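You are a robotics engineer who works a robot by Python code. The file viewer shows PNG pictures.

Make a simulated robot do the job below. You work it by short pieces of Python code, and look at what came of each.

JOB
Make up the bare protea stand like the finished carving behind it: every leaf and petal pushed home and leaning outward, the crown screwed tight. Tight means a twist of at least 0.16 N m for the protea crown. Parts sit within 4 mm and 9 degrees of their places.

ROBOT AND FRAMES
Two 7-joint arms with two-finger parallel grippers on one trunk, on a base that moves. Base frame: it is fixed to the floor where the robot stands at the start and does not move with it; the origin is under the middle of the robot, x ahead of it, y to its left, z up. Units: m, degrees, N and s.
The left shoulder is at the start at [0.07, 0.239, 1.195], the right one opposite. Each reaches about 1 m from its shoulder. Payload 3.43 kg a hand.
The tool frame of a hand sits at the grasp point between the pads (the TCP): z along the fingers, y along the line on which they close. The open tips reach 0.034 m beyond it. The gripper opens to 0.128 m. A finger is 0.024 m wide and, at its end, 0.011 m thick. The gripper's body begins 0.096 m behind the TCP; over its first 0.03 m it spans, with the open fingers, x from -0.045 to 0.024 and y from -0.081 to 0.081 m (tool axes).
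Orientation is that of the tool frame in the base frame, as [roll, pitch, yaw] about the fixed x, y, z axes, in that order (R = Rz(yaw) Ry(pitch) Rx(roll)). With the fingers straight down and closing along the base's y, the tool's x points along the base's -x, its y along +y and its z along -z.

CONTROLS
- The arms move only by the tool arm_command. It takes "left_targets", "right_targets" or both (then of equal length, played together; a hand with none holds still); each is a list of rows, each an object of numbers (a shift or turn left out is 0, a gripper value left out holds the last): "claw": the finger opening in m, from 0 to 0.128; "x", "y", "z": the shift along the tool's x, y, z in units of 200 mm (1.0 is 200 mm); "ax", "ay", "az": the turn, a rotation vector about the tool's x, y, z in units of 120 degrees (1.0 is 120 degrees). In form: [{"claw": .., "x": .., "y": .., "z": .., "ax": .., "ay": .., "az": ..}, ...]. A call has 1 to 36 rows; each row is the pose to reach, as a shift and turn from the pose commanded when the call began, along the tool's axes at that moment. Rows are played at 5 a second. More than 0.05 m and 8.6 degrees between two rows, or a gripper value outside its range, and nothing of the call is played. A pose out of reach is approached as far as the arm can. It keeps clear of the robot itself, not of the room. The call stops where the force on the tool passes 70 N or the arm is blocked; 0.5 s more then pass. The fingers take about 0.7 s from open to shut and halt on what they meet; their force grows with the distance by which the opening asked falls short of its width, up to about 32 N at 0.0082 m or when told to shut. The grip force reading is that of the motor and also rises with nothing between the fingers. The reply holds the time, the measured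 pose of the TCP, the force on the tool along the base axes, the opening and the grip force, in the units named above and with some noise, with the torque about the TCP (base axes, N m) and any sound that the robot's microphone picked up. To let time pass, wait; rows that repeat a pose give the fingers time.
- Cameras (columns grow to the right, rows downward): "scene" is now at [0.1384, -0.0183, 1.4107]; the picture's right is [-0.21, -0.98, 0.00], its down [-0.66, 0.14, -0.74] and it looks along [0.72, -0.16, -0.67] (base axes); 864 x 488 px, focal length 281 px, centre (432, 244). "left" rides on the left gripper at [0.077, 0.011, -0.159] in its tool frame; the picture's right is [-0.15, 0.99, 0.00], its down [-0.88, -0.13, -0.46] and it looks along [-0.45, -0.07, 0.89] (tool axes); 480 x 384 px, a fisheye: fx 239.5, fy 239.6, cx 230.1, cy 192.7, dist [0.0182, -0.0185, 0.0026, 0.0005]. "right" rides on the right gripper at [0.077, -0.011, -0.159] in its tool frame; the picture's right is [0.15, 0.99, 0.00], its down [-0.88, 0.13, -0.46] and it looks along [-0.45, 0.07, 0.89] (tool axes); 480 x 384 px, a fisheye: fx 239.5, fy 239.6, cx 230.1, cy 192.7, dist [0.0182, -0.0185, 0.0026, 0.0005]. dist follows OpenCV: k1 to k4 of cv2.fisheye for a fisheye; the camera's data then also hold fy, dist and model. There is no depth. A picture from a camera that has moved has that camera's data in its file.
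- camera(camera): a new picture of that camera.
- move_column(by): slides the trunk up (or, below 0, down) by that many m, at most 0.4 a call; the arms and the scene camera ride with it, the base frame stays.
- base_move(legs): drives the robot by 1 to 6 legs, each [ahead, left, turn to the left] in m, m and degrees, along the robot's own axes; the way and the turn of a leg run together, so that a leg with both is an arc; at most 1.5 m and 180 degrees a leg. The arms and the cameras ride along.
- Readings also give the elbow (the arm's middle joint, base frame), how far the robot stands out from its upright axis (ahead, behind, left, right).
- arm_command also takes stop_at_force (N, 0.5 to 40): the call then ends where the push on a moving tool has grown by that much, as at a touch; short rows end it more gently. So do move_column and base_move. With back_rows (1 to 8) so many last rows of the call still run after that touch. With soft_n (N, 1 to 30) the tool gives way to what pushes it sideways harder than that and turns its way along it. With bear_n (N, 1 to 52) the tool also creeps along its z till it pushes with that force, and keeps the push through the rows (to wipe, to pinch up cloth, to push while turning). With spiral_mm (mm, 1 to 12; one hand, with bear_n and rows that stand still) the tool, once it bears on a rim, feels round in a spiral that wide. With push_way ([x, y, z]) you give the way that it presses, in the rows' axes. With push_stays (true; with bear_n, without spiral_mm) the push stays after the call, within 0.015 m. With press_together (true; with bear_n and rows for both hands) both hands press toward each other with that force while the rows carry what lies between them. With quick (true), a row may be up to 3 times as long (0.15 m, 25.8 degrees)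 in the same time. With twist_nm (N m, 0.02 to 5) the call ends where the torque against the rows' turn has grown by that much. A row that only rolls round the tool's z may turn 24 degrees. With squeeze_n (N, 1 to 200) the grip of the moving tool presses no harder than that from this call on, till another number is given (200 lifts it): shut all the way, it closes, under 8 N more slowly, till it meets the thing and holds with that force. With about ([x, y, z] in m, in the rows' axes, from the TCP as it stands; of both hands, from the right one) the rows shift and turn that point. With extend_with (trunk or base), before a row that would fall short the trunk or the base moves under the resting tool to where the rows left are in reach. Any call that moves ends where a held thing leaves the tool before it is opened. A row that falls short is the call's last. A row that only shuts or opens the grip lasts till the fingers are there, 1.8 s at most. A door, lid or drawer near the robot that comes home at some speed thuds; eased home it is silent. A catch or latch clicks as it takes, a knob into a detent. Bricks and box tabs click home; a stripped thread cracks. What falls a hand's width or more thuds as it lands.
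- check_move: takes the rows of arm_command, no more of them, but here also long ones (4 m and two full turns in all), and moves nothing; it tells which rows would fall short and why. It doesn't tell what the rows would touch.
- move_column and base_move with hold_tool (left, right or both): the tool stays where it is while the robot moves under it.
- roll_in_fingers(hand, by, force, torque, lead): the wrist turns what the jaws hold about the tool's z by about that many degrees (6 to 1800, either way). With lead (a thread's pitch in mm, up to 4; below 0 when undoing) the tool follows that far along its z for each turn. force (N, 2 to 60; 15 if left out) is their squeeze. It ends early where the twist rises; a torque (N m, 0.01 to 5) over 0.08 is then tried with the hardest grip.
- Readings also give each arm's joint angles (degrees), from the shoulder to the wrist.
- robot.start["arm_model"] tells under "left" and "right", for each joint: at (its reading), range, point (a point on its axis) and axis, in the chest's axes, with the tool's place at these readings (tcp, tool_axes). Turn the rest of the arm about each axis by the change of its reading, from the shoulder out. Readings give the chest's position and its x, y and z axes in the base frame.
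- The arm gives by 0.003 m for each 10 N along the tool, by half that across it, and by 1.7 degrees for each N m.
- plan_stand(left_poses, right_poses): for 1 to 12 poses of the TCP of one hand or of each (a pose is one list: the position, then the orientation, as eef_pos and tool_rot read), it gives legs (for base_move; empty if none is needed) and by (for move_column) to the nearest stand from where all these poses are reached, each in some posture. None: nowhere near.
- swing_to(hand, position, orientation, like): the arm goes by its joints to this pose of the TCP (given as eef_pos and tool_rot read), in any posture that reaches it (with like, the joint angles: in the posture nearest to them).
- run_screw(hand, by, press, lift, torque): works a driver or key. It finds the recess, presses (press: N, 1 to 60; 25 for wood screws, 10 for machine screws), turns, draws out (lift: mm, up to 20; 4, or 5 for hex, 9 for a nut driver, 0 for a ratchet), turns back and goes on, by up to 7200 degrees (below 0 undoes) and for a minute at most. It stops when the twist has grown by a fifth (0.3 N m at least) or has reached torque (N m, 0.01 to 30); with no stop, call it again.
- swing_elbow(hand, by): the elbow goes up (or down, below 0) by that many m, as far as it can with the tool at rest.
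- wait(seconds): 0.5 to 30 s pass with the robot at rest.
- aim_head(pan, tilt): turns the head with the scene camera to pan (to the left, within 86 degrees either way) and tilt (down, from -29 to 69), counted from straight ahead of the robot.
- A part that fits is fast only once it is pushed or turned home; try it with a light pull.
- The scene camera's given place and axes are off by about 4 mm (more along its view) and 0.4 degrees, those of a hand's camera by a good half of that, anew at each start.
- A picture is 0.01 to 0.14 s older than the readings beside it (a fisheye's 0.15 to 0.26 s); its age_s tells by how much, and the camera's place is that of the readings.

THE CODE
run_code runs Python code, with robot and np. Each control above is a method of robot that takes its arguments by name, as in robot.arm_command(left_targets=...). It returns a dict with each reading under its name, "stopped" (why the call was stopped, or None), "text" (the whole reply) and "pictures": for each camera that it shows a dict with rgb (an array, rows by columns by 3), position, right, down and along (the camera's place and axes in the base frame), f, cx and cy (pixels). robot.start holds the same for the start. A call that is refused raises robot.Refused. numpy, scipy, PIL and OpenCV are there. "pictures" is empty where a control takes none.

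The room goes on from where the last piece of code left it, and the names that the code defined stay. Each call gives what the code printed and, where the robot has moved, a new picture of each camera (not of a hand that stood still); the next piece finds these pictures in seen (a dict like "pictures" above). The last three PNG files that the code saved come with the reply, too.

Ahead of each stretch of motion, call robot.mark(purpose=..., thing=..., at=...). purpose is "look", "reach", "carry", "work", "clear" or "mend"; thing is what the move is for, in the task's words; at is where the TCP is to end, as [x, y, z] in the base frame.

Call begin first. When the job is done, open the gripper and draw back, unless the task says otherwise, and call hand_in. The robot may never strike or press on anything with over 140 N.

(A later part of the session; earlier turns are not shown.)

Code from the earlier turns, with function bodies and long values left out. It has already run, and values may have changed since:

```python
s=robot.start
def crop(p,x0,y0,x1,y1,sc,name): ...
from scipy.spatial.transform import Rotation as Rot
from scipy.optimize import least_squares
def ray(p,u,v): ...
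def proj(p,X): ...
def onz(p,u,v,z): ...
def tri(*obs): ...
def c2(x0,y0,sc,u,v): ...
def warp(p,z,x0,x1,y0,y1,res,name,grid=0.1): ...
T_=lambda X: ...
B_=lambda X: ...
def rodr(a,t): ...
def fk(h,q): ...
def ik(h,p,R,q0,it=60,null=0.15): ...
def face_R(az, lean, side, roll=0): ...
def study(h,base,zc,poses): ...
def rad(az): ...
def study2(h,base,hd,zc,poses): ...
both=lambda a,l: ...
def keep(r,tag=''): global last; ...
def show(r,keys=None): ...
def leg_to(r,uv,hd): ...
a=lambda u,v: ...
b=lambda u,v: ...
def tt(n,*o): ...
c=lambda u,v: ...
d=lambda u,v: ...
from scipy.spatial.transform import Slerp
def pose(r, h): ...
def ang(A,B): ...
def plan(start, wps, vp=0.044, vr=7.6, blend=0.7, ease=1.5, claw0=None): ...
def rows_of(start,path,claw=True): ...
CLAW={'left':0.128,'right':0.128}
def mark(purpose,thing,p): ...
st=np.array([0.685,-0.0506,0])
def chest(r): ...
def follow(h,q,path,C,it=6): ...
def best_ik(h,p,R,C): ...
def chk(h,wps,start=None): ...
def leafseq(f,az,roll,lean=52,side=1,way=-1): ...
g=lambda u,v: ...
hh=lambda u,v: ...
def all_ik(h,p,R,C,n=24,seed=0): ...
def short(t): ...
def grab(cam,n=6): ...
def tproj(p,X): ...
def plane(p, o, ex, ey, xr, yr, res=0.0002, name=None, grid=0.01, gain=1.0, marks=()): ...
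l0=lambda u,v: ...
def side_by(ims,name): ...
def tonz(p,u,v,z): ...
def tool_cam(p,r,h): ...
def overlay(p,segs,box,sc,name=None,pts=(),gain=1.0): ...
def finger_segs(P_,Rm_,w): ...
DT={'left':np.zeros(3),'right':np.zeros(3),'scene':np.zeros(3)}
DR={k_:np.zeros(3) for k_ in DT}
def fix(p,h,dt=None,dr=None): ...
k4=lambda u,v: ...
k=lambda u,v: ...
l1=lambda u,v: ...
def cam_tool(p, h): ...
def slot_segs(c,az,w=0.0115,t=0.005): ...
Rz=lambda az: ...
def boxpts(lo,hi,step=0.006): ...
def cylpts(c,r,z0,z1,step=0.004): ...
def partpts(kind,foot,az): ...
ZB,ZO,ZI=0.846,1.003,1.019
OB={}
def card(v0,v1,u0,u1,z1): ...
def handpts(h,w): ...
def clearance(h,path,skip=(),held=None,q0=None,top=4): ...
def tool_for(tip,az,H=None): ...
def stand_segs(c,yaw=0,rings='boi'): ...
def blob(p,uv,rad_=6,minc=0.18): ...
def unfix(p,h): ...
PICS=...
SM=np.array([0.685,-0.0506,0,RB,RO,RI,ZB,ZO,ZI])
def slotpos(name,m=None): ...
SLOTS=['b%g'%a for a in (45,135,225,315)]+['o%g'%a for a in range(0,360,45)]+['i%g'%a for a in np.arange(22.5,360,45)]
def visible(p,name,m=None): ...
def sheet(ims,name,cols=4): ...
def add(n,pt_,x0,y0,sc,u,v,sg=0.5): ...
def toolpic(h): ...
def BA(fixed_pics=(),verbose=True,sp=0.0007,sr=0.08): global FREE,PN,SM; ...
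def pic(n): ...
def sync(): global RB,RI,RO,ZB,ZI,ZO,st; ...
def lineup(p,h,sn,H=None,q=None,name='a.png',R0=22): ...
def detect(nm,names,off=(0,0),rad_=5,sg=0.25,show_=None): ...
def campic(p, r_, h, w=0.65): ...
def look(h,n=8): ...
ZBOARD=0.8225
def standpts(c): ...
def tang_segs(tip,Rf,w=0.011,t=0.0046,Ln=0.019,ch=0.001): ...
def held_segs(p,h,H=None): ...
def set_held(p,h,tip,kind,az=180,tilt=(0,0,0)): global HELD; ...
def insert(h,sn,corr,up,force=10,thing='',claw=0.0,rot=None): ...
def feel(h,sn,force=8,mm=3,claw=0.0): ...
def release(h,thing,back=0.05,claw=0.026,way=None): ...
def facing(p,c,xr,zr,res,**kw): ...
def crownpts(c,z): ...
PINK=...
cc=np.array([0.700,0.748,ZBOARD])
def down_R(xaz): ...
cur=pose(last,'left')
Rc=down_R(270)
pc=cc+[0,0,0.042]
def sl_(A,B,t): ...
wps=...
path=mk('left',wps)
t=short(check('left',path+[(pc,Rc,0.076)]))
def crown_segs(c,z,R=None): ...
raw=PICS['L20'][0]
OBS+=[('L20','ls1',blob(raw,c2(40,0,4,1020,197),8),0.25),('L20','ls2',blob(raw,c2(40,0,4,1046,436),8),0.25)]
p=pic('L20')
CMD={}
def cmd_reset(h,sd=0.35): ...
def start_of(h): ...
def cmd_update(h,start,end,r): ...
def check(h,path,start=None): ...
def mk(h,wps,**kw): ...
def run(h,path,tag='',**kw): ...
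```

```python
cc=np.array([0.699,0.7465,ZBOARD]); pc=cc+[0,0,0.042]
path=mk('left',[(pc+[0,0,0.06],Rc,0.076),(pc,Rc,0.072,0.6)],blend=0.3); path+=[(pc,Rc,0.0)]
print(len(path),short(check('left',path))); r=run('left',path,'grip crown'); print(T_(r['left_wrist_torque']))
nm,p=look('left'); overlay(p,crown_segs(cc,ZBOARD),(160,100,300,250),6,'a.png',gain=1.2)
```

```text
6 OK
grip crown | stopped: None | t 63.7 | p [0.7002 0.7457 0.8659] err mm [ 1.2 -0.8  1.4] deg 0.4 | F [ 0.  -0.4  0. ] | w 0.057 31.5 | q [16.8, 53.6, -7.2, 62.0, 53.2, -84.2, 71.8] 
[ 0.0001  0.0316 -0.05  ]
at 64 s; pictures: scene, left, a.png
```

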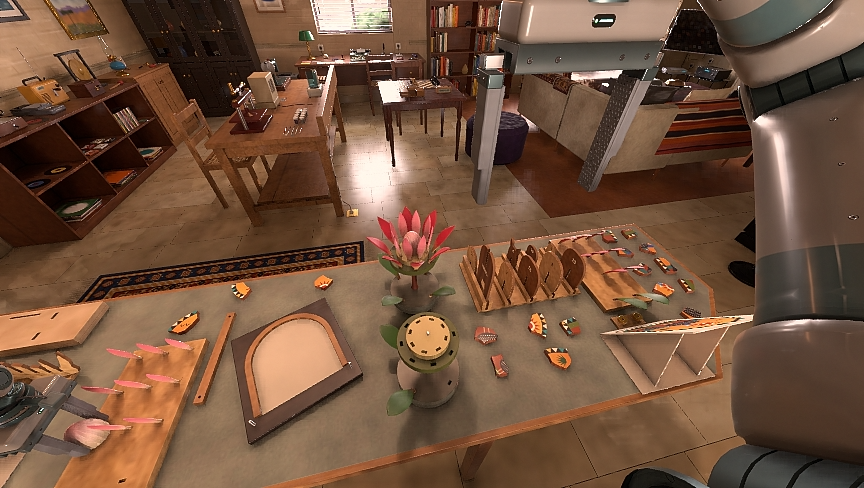

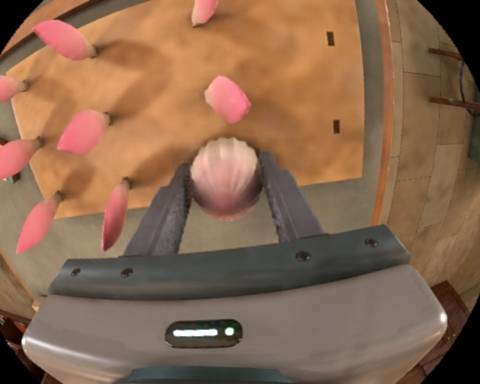

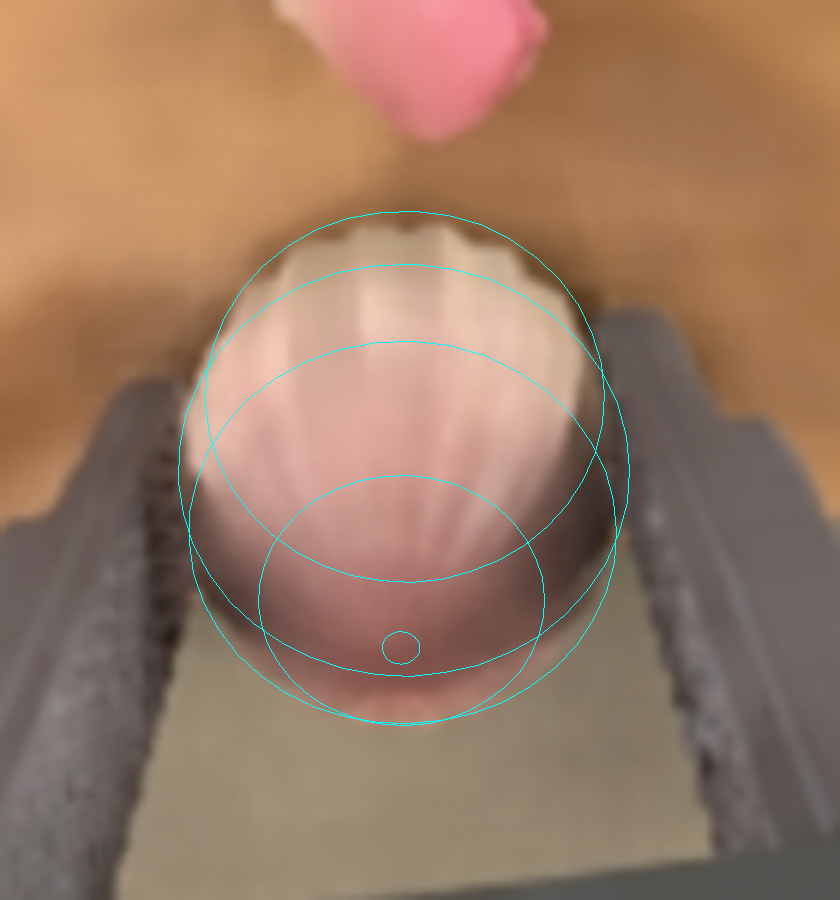

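```python
raw=PICS[nm][0]; OBS+=[(nm,'ls1',blob(raw,(330,38),9),0.3),(nm,'ls2',blob(raw,(336,127),9),0.3)]; print(OBS[-2:])
BA(verbose=False); sync(); p=pic(nm); pt,Rt=cam_tool(p,'left'); print(PN[nm][:3]*1000,pt, Rt.T@(cc-pt))
pt0,Rt0=cam_tool(fix(raw,'left'),'left'); print(Rt0.T@(cc-pt0))
side_by([facing(pic(n),(st[0],st[1],ZI),(-0.015,0.015),(ZI-0.01,ZI+0.025),0.00009,grid=0.005) for n in ('S0','S1','L1','L0')],'a.png')
```

```text
[('L21', 'ls1', array([330.1699,  38.3317]), 0.3), ('L21', 'ls2', array([336.0619, 126.1892]), 0.3)]
[ 0.3112 -0.0087 -0.5467] [0.6997 0.7453 0.8663] [-0.001   0.0006  0.0439]
[-0.0008  0.001   0.0434]
at 64 s; pictures: a.png
```

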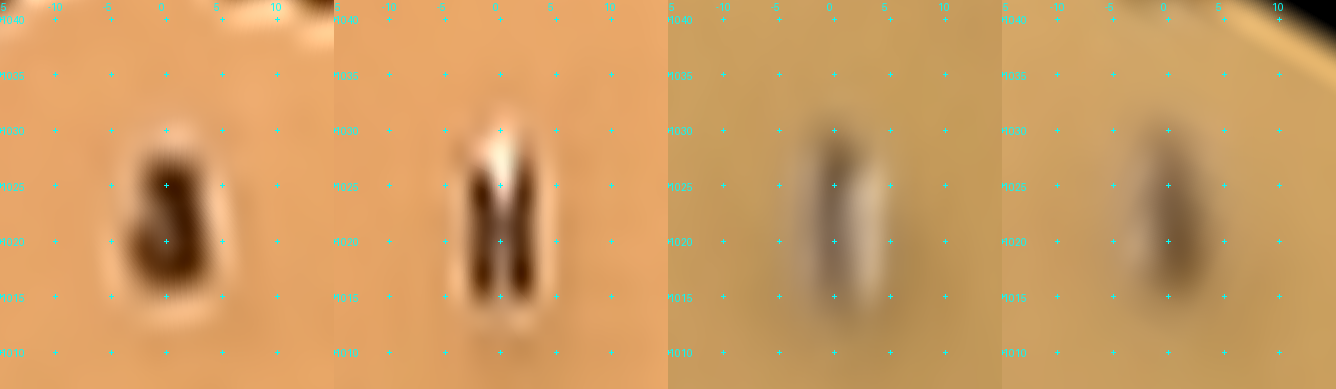

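```python
CB=np.array([-0.0015,0,0.0437]); del OB['crown']
held=(crownpts((0,0),0)*[1,1,-1])+CB
cur=start_of('left'); Rs=down_R(240); hov=np.array([st[0],st[1],ZI+0.02])-Rs@CB
wps=[(cur[0]+[0,0,0.04],Rc,0,0.5),(cur[0]+[0,0,0.15],Rc,0),(np.array([0.69,0.55,1.08]),Rc,0),(hov+[0,0.12,0.04],Rs,0),(hov+[0,0,0.02],Rs,0,0.7),(hov,Rs,0,0.4)]
path=mk('left',wps,blend=0.5); t=short(check('left',path)); print(len(path),t,clearance('left',[(a_,b_,0.057) for a_,b_,_ in path],held=held,top=6))
if t=='OK':
    mark('carry','protea crown',hov-[0,0,0.02]); r=run('left',path,'carry crown'); print(r["left joints allow a turn about the tool's z of"],T_(r['left_elbow']))
    nm,p=look('left'); pt,Rt=cam_tool(p,'left'); cb=pt+Rt@CB
    overlay(p,crown_segs(cb,cb[2])+stand_segs(st,SM[2],'oi'),(140,60,320,250),5,'a.png',gain=1.2)
```

```text
27 OK stand-held 6@27 | boardL-held 7@1 | boardL-finger 17@1 | table-held 18@1 | p1b-held 22@2 | table-finger 28@1
carry crown | stopped: None | t 70.5 | p [ 0.6851 -0.053   1.081 ] err mm [2.  0.4 0.6] deg 0.2 | F [ 0.2  0.2 -1. ] | w 0.057 31.8 | q [73.3, 5.9, -83.5, 106.1, 74.9, -99.1, 158.1] 
[330.0, -20.0] [0.6952 0.2793 1.2744]
at 71 s; pictures: scene, left, a.png
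```

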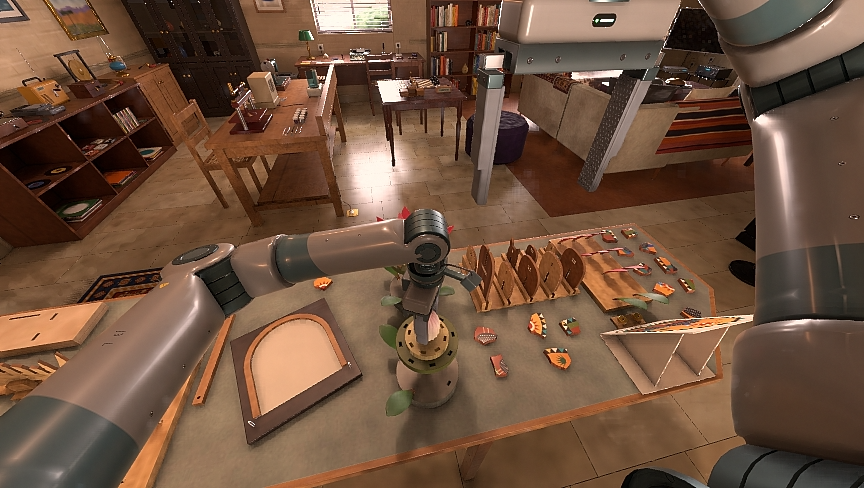

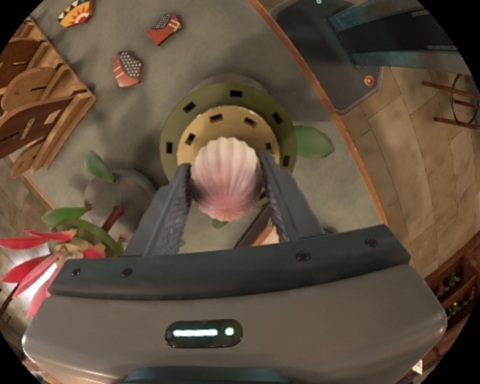

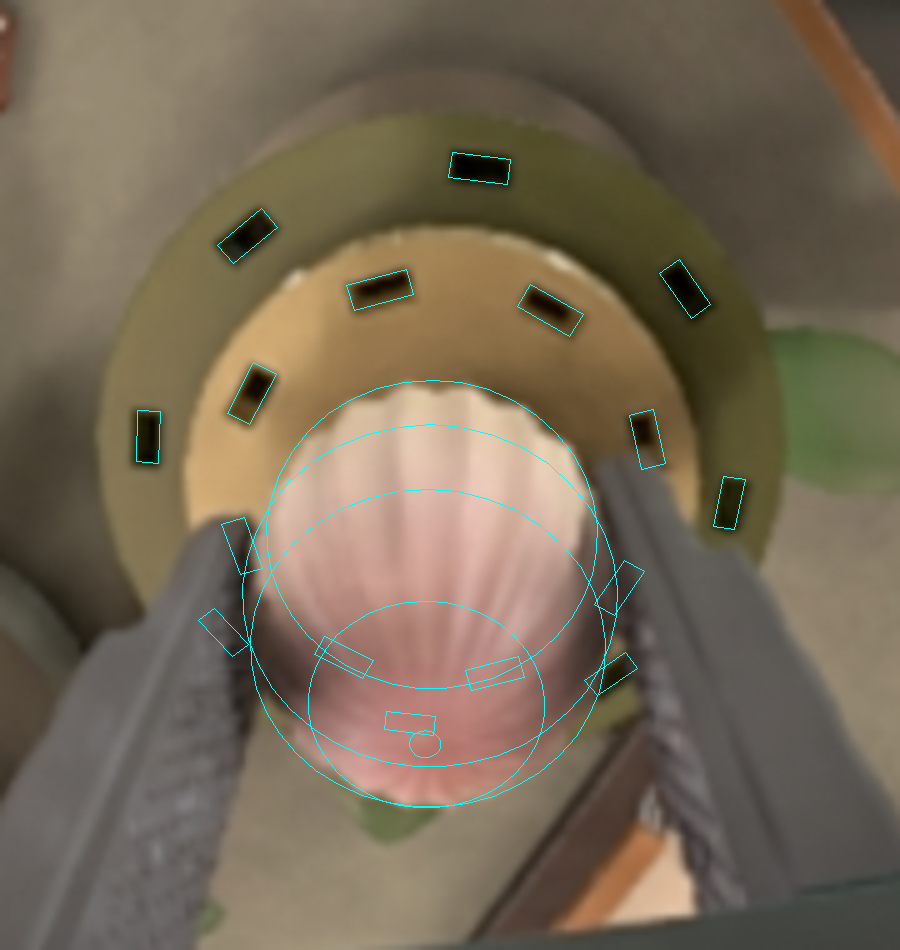

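```python
detect(nm,['o135','o180','o225','o270','o315','i157.5','i202.5','i247.5','i292.5'],rad_=8,sg=0.3)
BA(verbose=False); sync(); p=pic(nm); pt,Rt=cam_tool(p,'left'); cb=pt+Rt@CB; print(SM,PN[nm][:3]*1000,cb-st, Rt[:,2])
cur=start_of('left'); corr=-(cb-st)*[1,1,0]; print(corr)
path=[(cur[0]+corr-[0,0,dz],cur[1],0.0) for dz in (0.003,0.006,0.009,0.012,0.015,0.018,0.021)]
r=run('left',path,'crown down',stop_at_force=4); P_,R_t=pose(r,'left'); print('bottom over disc',P_+R_t@CB-st-[0,0,ZI],T_(r['left_wrist_torque']))
nm,p=look('left'); pt,Rt=cam_tool(p,'left'); cb=pt+Rt@CB
overlay(p,crown_segs(cb,cb[2])+stand_segs(st,SM[2],'oi'),(140,60,320,250),5,'a.png',gain=1.2)
```

```text
o135 [285.4 160.1] [0.06 0.84]
o180 [276.5 117.4] [0.23 0.66]
o225 [235.5  93.2] [0.13 0.23]
o270 [189.  106.7] [-0.05  0.22]
o315 [169.2 146.9] [-0.25  0.43]
i157.5 [269.  147.4] [-0.94 -1.5 ]
i202.5 [249.6 121.6] [ 0.03 -0.13]
i247.5 [215.6 117.5] [0.29 0.04]
i292.5 [189.8 138.2] [0.19 0.46]
[ 0.6838 -0.0521 -0.5825  0.068   0.0627  0.042   0.8398  1.0003  1.0167] [-0.0494 -0.2034  0.1492] [0.0021 0.0001 1.0373] [ 0.0007  0.0031 -1.    ]
[-0.0021 -0.0001 -0.    ]
crown down | stopped: stopped in row 6 (left hand): the force on the tool changed by as much as was asked; the commanded pose now lies on the row's line, as far along as the tool got | t 72.2 | p [ 0.6826 -0.0534  1.071 ] err mm [-0.4 -0.3 11. ] deg 0.3 | F [ 0.9 -1.3 -2. ] | w 0.057 31.7 | q [72.4, 6.0, -84.1, 106.3, 73.7, -98.7, 158.2] 
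bottom over disc [-0.0004  0.0001  0.0106] [-0.0887 -0.082   0.02  ]
at 72 s; pictures: scene, left, a.png
```

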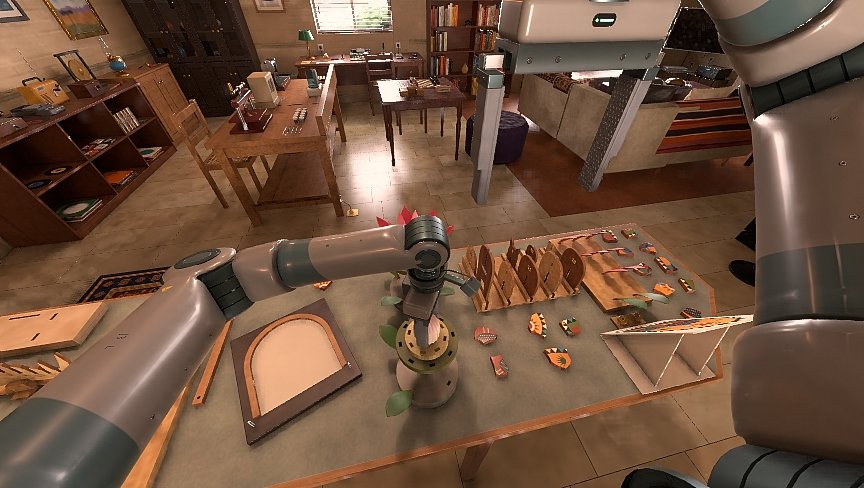

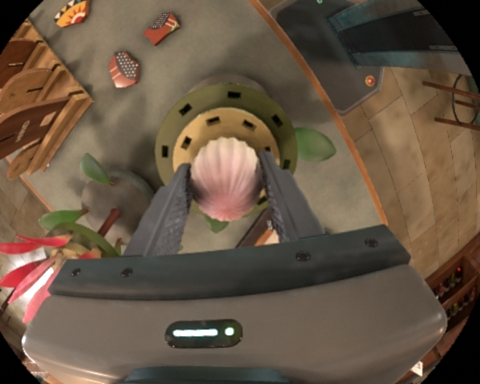

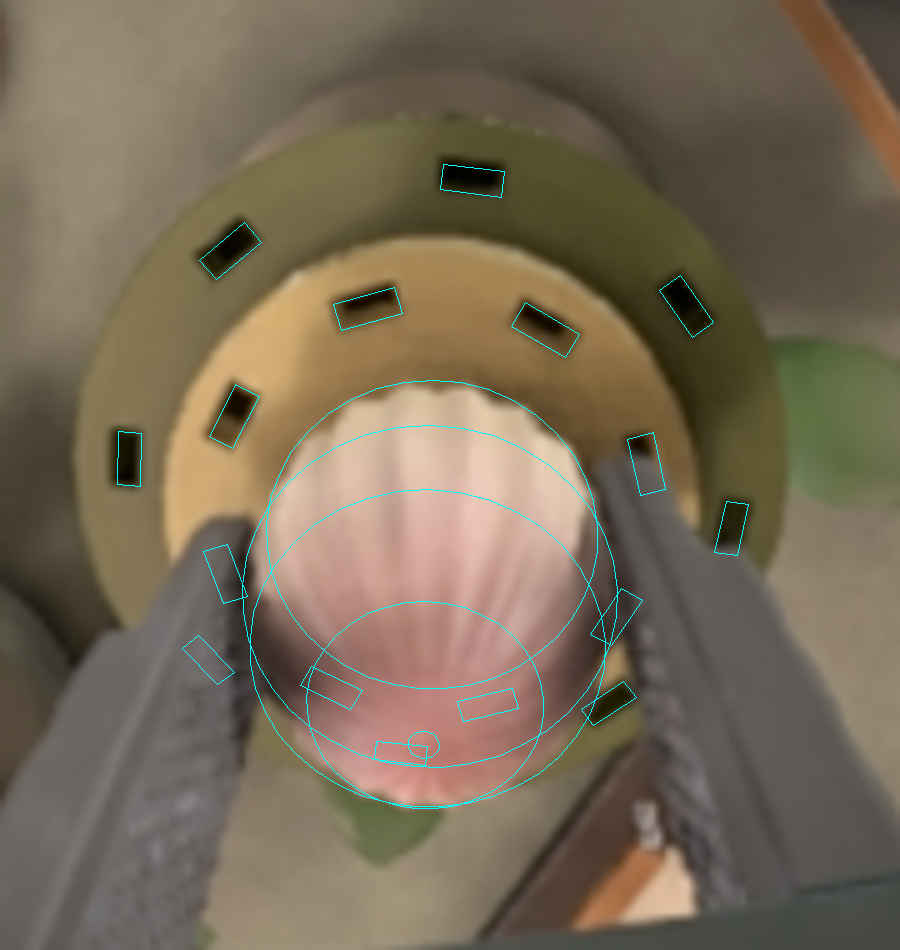

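```python
def screw(h,deg,step=20,claw=0.0,tag='screw',about=None,**kw):
    n=int(np.ceil(abs(deg)/step)); a=np.linspace(0,deg,n+1)[1:]
    p0=pose(last,h)[0]
    r=robot.arm_command(**{h+'_targets':[dict(az=float(x/120),claw=claw) for x in a]},**({'about':list(map(float,about))} if about is not None else {}),**kw); keep(r,tag); cmd_reset(h,0.2); CLAW[h]=claw
    P_,R_t=pose(r,h)
    print(tag,r['stopped'],'| t',r['time'],'| bottom',np.round((P_+R_t@CB-st-[0,0,ZI])*1000,1),'| dz %.1f'%((P_-p0)[2]*1000),'| tilt',np.round(np.degrees(R_t[:2,2]),1),'| F',np.round(T_(r[h+'_force']),1),'| M',T_(r[h+'_wrist_torque']),'| w',r[h+'_grip_width'],'| q7',r[h+'_joint angles'][6],[(k_,r[k_]) for k_ in r if k_ not in s and 'stopped' not in k_ and 'right' not in k_])
    return r
mark('work','protea crown',pose(last,'left')[0]-[0,0,0.01])
r=screw('left',140,about=[CB[0],0,0],bear_n=4,twist_nm=0.15,soft_n=3)
nm,p=look('left'); pt,Rt=cam_tool(p,'left'); cb=pt+Rt@CB
overlay(p,crown_segs(cb,cb[2])+stand_segs(st,SM[2],'oi'),(140,60,320,250),5,'a.png',gain=1.2)
```

```text
screw None | t 74.6 | bottom [ 2.2 -0.1  4.3] | dz -6.3 | tilt [ 0.1 -0.2] | F [ 4.4 -0.1  5.3] | M [0.0095 0.0031 0.03  ] | w 0.057 | q7 20.3 [("left joints allow a turn about the tool's z of", [190.0, -160.0])]
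at 75 s; pictures: scene, left, a.png
```

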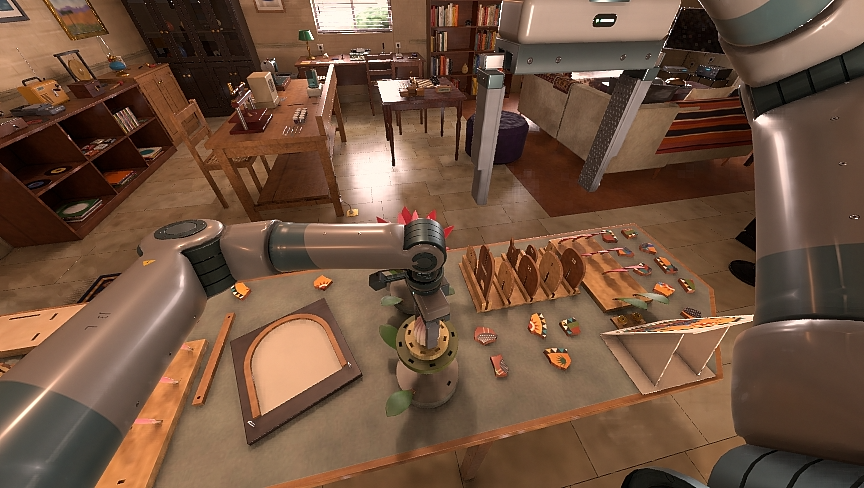

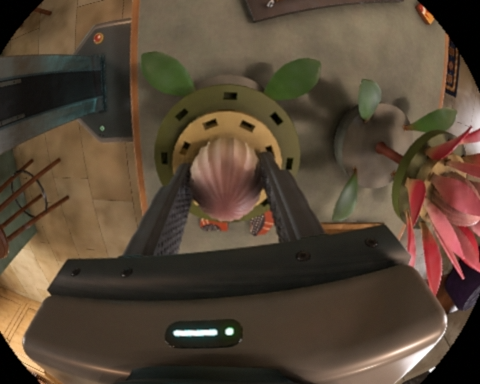

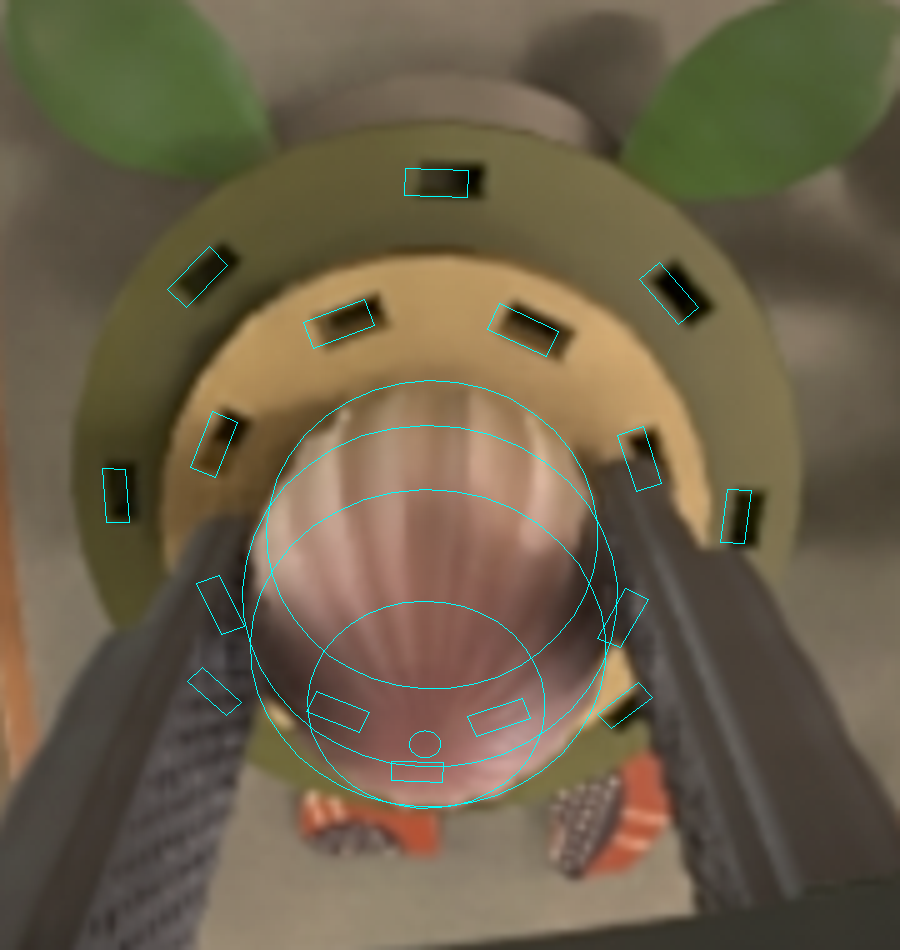

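```python
nmS,pS=(None,None)
Sx=fix(grab('scene',6),'scene')
for sn in ['b225','o225','o135','o90','o270','i202.5','i157.5']:
    uv=tproj(Sx,slotpos(sn)); q=blob(Sx,uv,4); print(sn,None if q is None else np.round(q-uv,2))
S7=pic('S7'); 
# fixed reference: hole of the wooden bar and the frame's corner
for X in (FREE['ruler'],):
    for q_ in (S7,Sx):
        uv=tproj(q_,X); b_=blob(q_,uv,4); print('ruler',None if b_ is None else np.round(b_-uv,2))
side_by([overlay(q_,stand_segs(st,SM[2],'bo'),(375,300,480,420),6) for q_ in (S7,Sx)],'a.png')
print(pose(last,'left')[0],cam_tool(fix(grab('left',1),'left'),'left')[0])
```

```text
b225 [-0.08  0.2 ]
o225 [-0.03  0.06]
o135 [-0.07  0.1 ]
o90 [-0.1   0.31]
o270 [0.03 0.22]
i202.5 [-0.16  0.01]
i157.5 [ 0.03 -0.04]
ruler [-0.35  0.29]
ruler [-0.6   0.17]
[ 0.6857 -0.0506  1.0647] [ 0.6838 -0.0487  1.0645]
at 75 s; pictures: a.png
```

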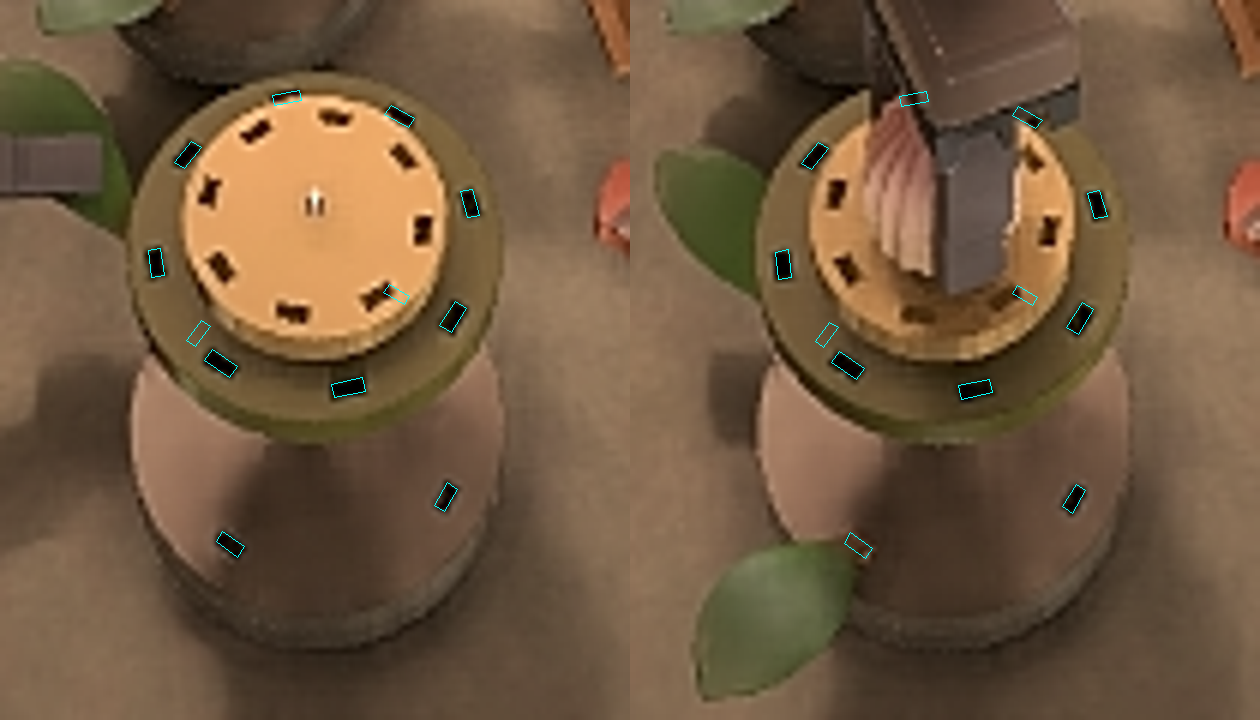

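```python
r=screw('left',180,about=[CB[0],0,0],bear_n=4,twist_nm=0.15,soft_n=2)
nm,p=look('left'); pt,Rt=cam_tool(p,'left'); cb=pt+Rt@CB
overlay(p,crown_segs(cb,cb[2])+stand_segs(st,SM[2],'oi'),(140,60,320,250),5,'a.png',gain=1.2)
```

```text
screw None | t 77.4 | bottom [ 0.9 -1.6  4.1] | dz -0.2 | tilt [-0.   0.1] | F [-0.6 -2.6  2.6] | M [ 0.0188 -0.0886  0.04  ] | w 0.057 | q7 -159.0 [("left joints allow a turn about the tool's z of", [10.0, -340.0])]
at 77 s; pictures: scene, left, a.png
```

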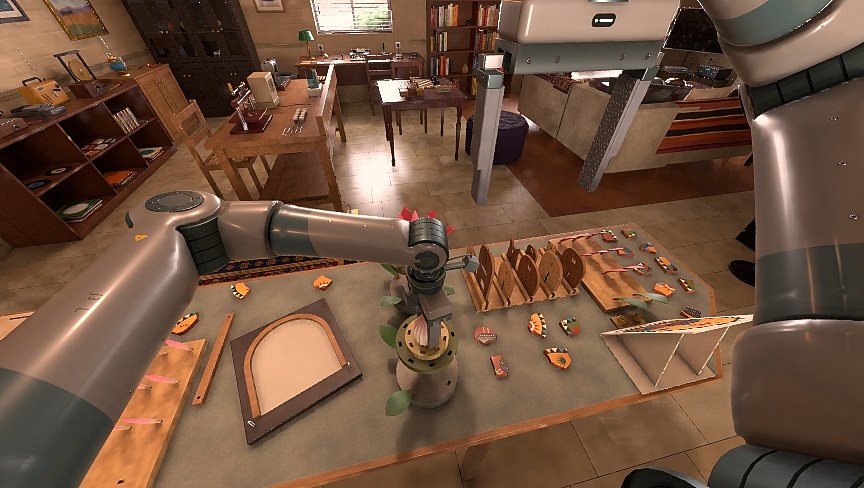

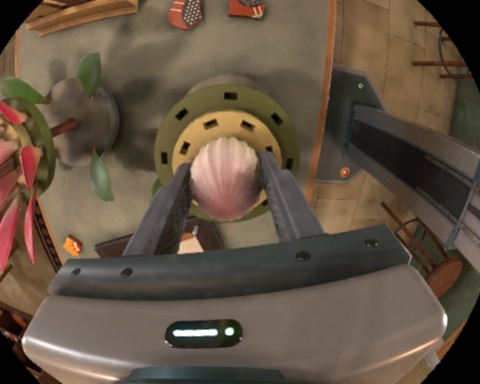

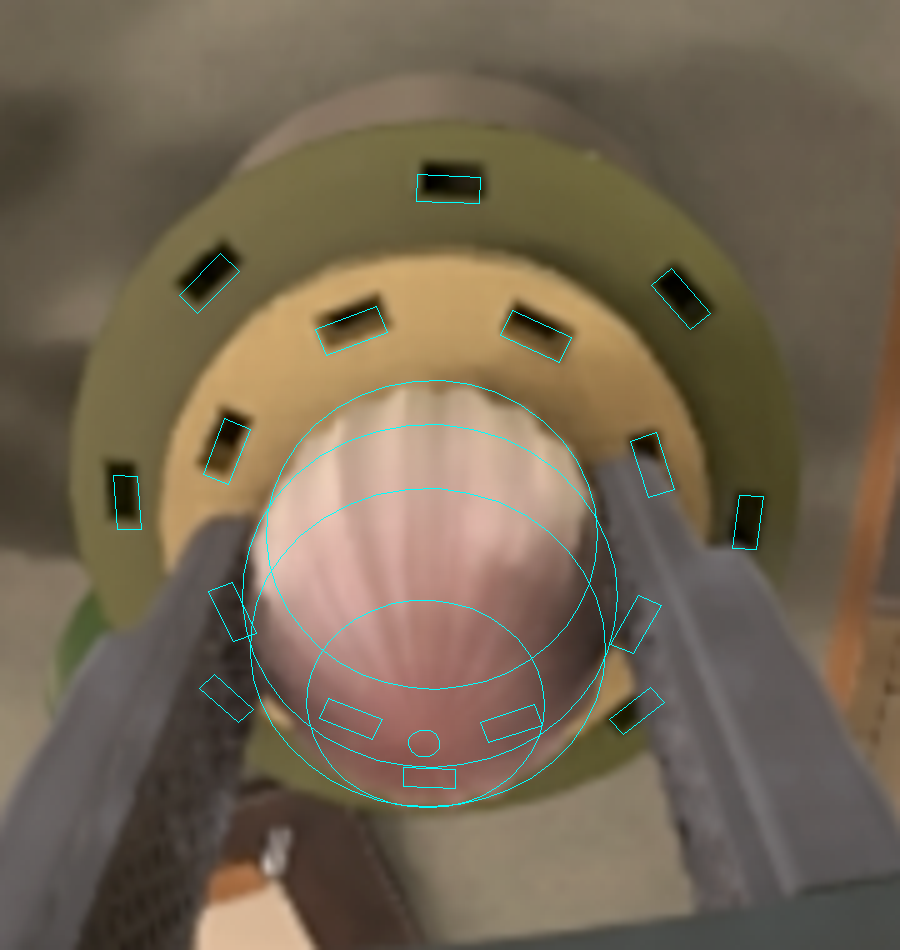

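```python
def pnp(nm,names,rad_=8):
    # camera pose from slots of the stand; weak prior on the readings
    p=fix(*PICS[nm][:2]); X=[];Q=[]
    for sn in names:
        q=blob(p,tproj(p,slotpos(sn)),rad_,minc=0.12)
        if q is not None: X.append(slotpos(sn)); Q.append(q)
    X=np.array(X);Q=np.array(Q)
    def f(x):
        e=(tproj(fix(p,None,x[:3],x[3:]),X)-Q)/0.3; nr=np.linalg.norm(e,axis=1,keepdims=True)+1e-9
        return np.r_[(e*np.sqrt(4*np.log1p(nr**2/4))/nr).ravel(),x[:3]/0.001,x[3:]/np.radians(0.1)]
    x=least_squares(f,np.zeros(6),x_scale=1e-3).x; q=fix(p,None,x[:3],x[3:])
    return q,np.round(tproj(q,X)-Q,2)
def near_slots(h,p,rings='o',span=95):
    pt,Rt=cam_tool(p,h); a0=np.degrees(np.arctan2(Rt[1,0],Rt[0,0]))
    return [sn for sn in SLOTS if sn[0] in rings and abs((float(sn[1:])-a0+180)%360-180)<(span if sn[0]=='o' else 50)]
def crown_fix(nm):
    q,e=pnp(nm,near_slots('left',fix(*PICS[nm][:2]),'oi',105)); pt,Rt=cam_tool(q,'left'); off=Rt.T@(np.array([st[0],st[1],ZI])-pt); print(nm,'stud foot in tool mm',np.round(off*1000,2),'res',np.abs(e).max()); return off
for n in ('L23','L24','L25'): off=crown_fix(n)
def rewind(h,deg,off,claw=0.068):
    sh=dict(x=float(off[0]/0.2),y=float(off[1]/0.2)); n=int(np.ceil(deg/23.5))
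    rows=[dict(claw=claw)]+[dict(claw=claw,**sh)]+[dict(claw=claw,az=float(-a/120),**sh) for a in np.linspace(0,deg,n+1)[1:]]+[dict(claw=0.0,az=float(-deg/120),**sh)]
    r=robot.arm_command(**{h+'_targets':rows}); keep(r,'rewind'); cmd_reset(h,0.2)
    print('rewind',r['stopped'],r['time'],'F',np.round(T_(r[h+'_force']),1),'w',r[h+'_grip_width'],'q7',r[h+'_joint angles'][6]); return r
r=rewind('left',322,off+[0.0004,0,0]); nm,p=look('left'); off=crown_fix(nm); CB=np.array([0,0,0.0437])
overlay(p,[],(140,60,320,250),4,'a.png',gain=1.2)
```

```text
L23 stud foot in tool mm [-0.76 -0.45 54.15] res 0.51
L24 stud foot in tool mm [-1.75  0.8  47.67] res 4.89
L25 stud foot in tool mm [-1.71  1.02 47.25] res 1.0
rewind None 82.2 F [ 2.3 -2.  -0.5] w 0.0568 q7 157.5
L26 stud foot in tool mm [ 0.43  0.36 45.67] res 0.3
at 82 s; pictures: scene, left, a.png
```

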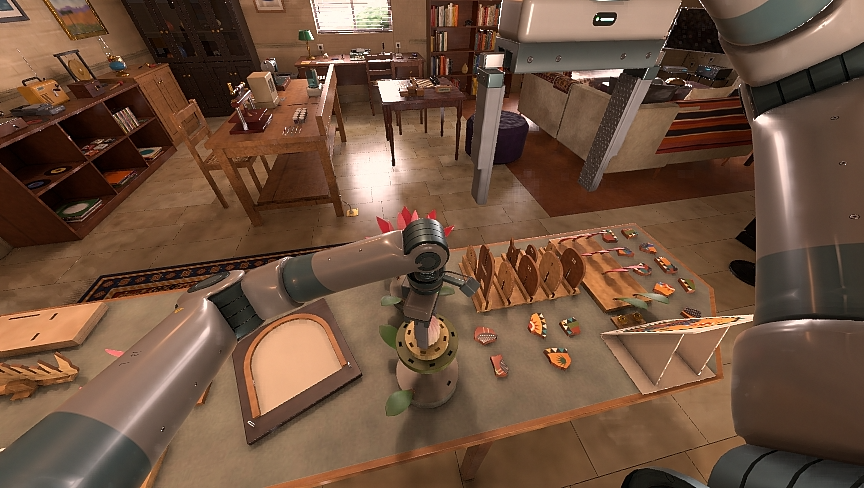

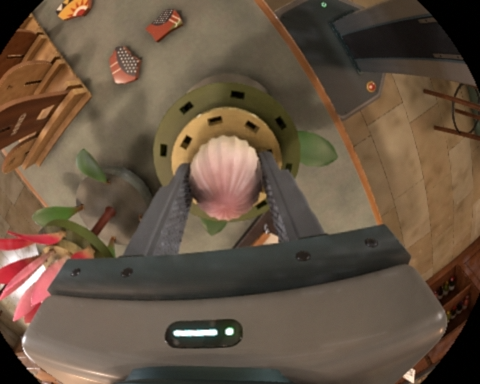

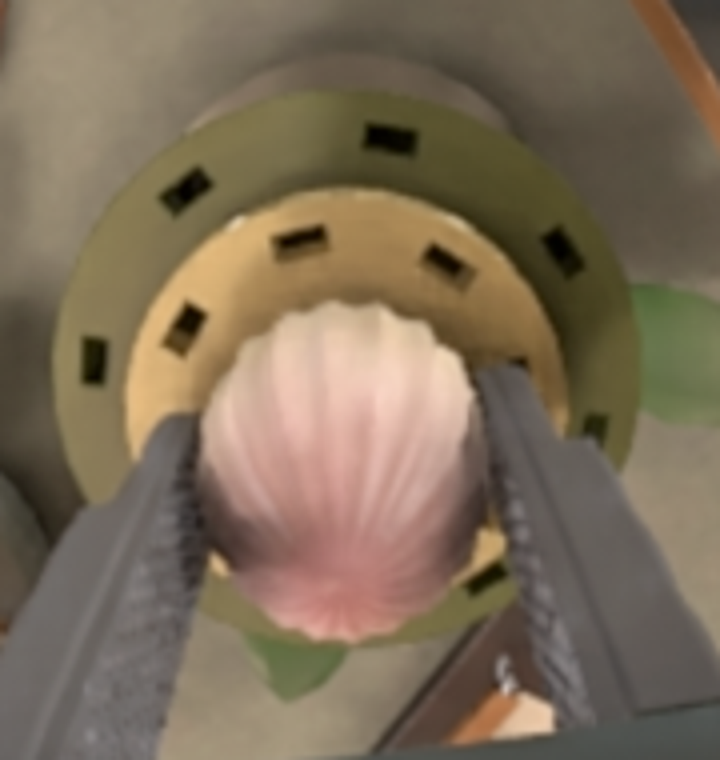

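```python
CB=np.array([0,0,0.0422])
r=screw('left',322,step=22,bear_n=4,twist_nm=0.14,soft_n=2); nm,p=look('left'); off=crown_fix(nm)
```

```text
screw None | t 86.8 | bottom [ 0.3 -1.4  1.8] | dz -1.5 | tilt [-0.2 -0. ] | F [ 1.5 -1.1  2.2] | M [-0.0317 -0.0315  0.01  ] | w 0.0567 | q7 -159.2 [("left joints allow a turn about the tool's z of", [10.0, -340.0])]
L27 stud foot in tool mm [ 0.3   0.79 44.67] res 0.92
at 87 s; pictures: scene, left
```

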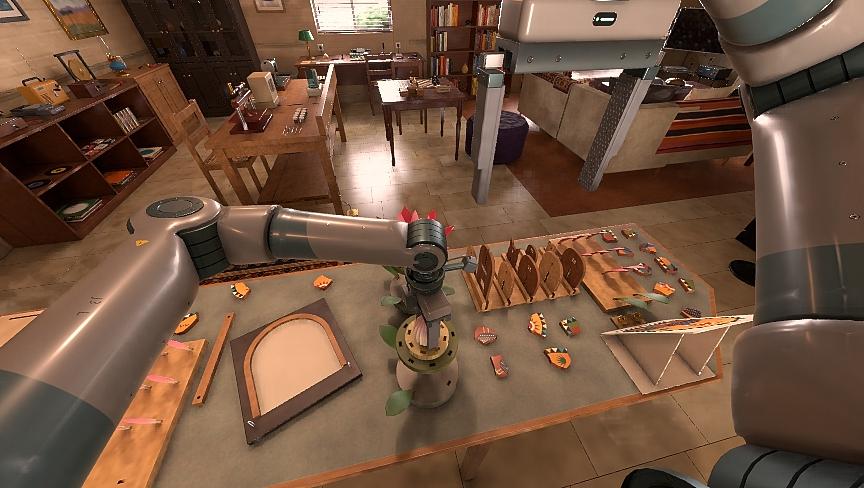

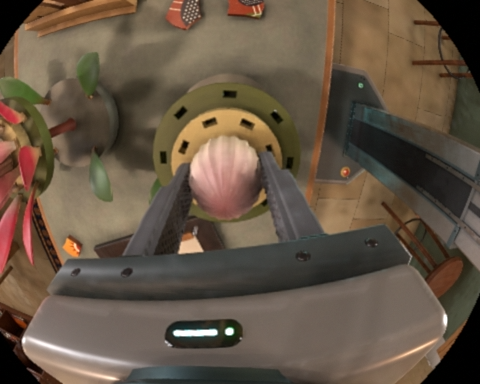

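```python
def rewind(h,deg,off,claw=0.066,squeeze=200):
    sh=dict(x=float(off[0]/0.2),y=float(off[1]/0.2),z=-0.001/0.2); n=int(np.ceil(deg/23.5))
    rows=[dict(claw=claw)]+[dict(claw=claw,**sh)]+[dict(claw=claw,az=float(-a/120),**sh) for a in np.linspace(0,deg,n+1)[1:]]+[dict(claw=0.0,az=float(-deg/120),**sh)]
    r=robot.arm_command(**{h+'_targets':rows},squeeze_n=squeeze); keep(r,'rewind'); cmd_reset(h,0.2)
    print('rewind',r['stopped'],r['time'],'F',np.round(T_(r[h+'_force']),1),'w',r[h+'_grip_width'],r[h+'_grasp_force'],'q7',r[h+'_joint angles'][6]); return r
r=rewind('left',322,[0,0],squeeze=8); nm,pa=look('left'); off0=crown_fix(nm)
r=screw('left',322,step=18,bear_n=3,twist_nm=0.14,soft_n=2); nm,p=look('left'); off=crown_fix(nm)
side_by([overlay(q_,[],(180,120,275,230),6) for q_ in (pa,p)],'a.png')
```

```text
rewind None 91.8 F [-2.3 -0.3 -0.9] w 0.0567 7.5 q7 155.3
L28 stud foot in tool mm [ 1.16  0.39 44.63] res 0.44
screw None | t 96.5 | bottom [ 1.2 -1.8  0.9] | dz -1.0 | tilt [-0.2  0.3] | F [-1.1 -0.9  3.3] | M [-0.0253  0.0127  0.06  ] | w 0.0564 | q7 -159.6 [("left joints allow a turn about the tool's z of", [10.0, -340.0])]
L29 stud foot in tool mm [ 0.71  0.7  43.06] res 0.72
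at 96 s; pictures: scene, a.png
```

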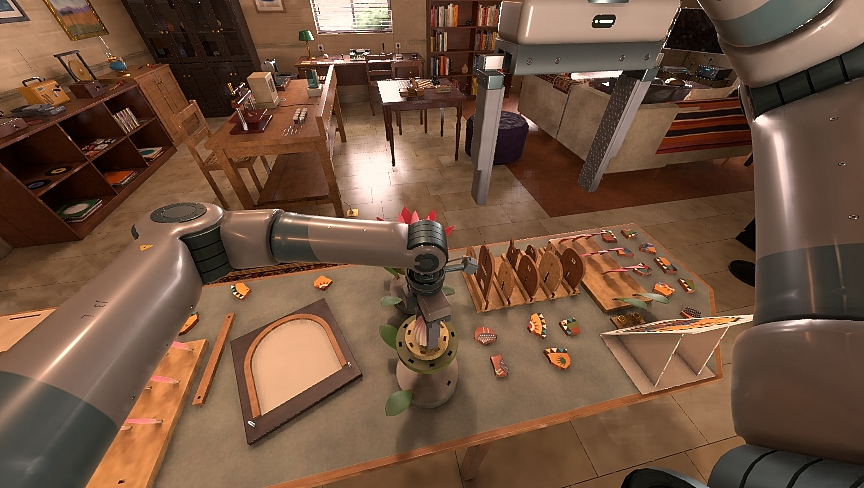

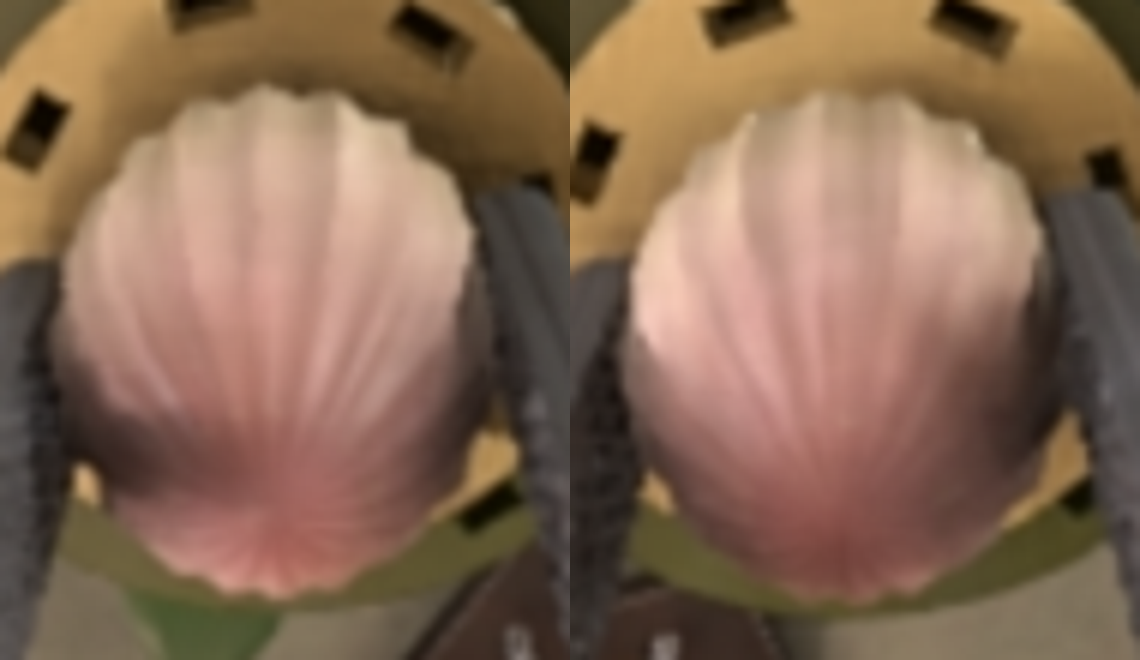

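```python
r=rewind('left',322,[0,0],squeeze=10); nm,pa=look('left'); off0=crown_fix(nm)
r=screw('left',322,step=12,bear_n=3,twist_nm=0.14,soft_n=2); nm,p=look('left'); off=crown_fix(nm)
side_by([overlay(q_,[],(180,120,275,230),6) for q_ in (pa,p)],'a.png')
```

```text
rewind None 101.2 F [ 1.6 -1.4 -0.1] w 0.0571 9.4 q7 153.3
L30 stud foot in tool mm [ 0.85  0.39 43.25] res 0.32
screw stopped in row 19 (left hand): the torque grew by the amount asked; the commanded pose is now the measured one | t 105.5 | bottom [ 1.   0.8 -0.2] | dz -1.5 | tilt [-0.3  0.2] | F [-1.3 -0.2  0.4] | M [-0.0697 -0.0441 -0.14  ] | w 0.0567 | q7 -42.5 [("left joints allow a turn about the tool's z of", [130.0, -220.0])]
L31 stud foot in tool mm [-1.14 -2.75 41.23] res 8.91
at 106 s; pictures: scene, left, a.png
```

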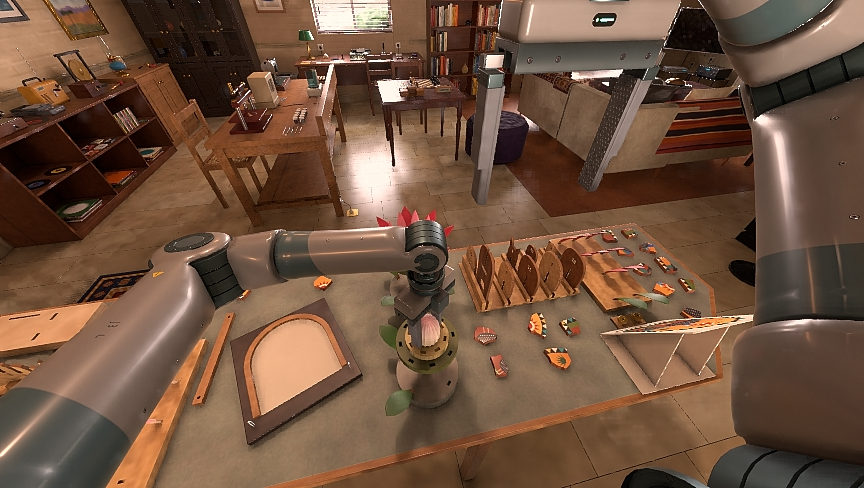

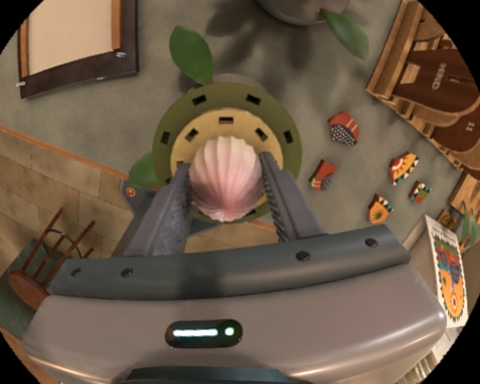

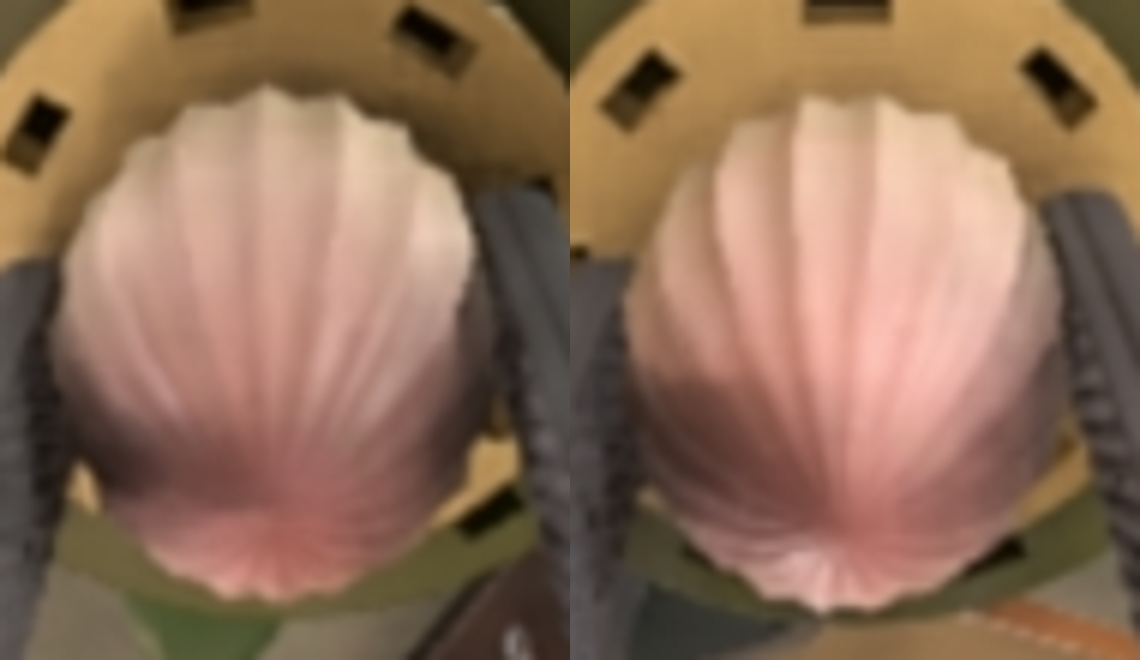

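```python
Sx=fix(grab('scene',6),'scene')
side_by([overlay(Sx,stand_segs(st,SM[2],'bo'),(375,300,480,420),6),overlay(p,stand_segs(st,SM[2],'oi'),(140,60,320,240),4)],'a.png')
print(r['text'])
```

```text
time: 105.5
left_eef_pos: [0.6342, -0.2639, 1.0587]
left_tool_rot: [-179.7, 0.1, 20.5]
left_force: [-1.3, 0.2, 0.4]
left_wrist_torque: [-0.08, -0.02, -0.14]
left_grip_width: 0.0567
left_grasp_force: 8.0
left_joint angles: [76.5, 6.5, -90.4, 105.3, 76.7, -91.7, -42.5]
left_elbow: [0.7531, 0.0504, 1.2958]
right_eef_pos: [0.5234, -0.354, 1.4652]
right_tool_rot: [179.8, -0.1, 161.5]
right_force: [-0.4, -1.1, -0.2]
right_wrist_torque: [-0.02, 0.01, -0.01]
right_grip_width: 0.128
right_grasp_force: 0.0
right_joint angles: [112.8, 40.9, -61.7, 120.2, -49.9, 114.9, -86.8]
right_elbow: [0.4176, -0.6284, 1.5423]
left joints allow a turn about the tool's z of: [130.0, -220.0]
trunk travel left (down, up): [-0.875, 0.065]
robot x, y, heading: [0.2091, -0.0354, -18.4]
stands out: [0.566, 0.299, 0.316, 0.582]
chest position: [0.2173, -0.0401, 1.3945]
chest axes: [[0.9491, -0.3148, -0.0041], [0.3148, 0.9492, 0.0012], [0.0035, -0.0025, 1.0]]
head pan, tilt: [-12.3, 42.1]
stopped in row 19 (left hand): the torque grew by the amount asked; the commanded pose is now the measured one
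at 106 s; pictures: a.png
```

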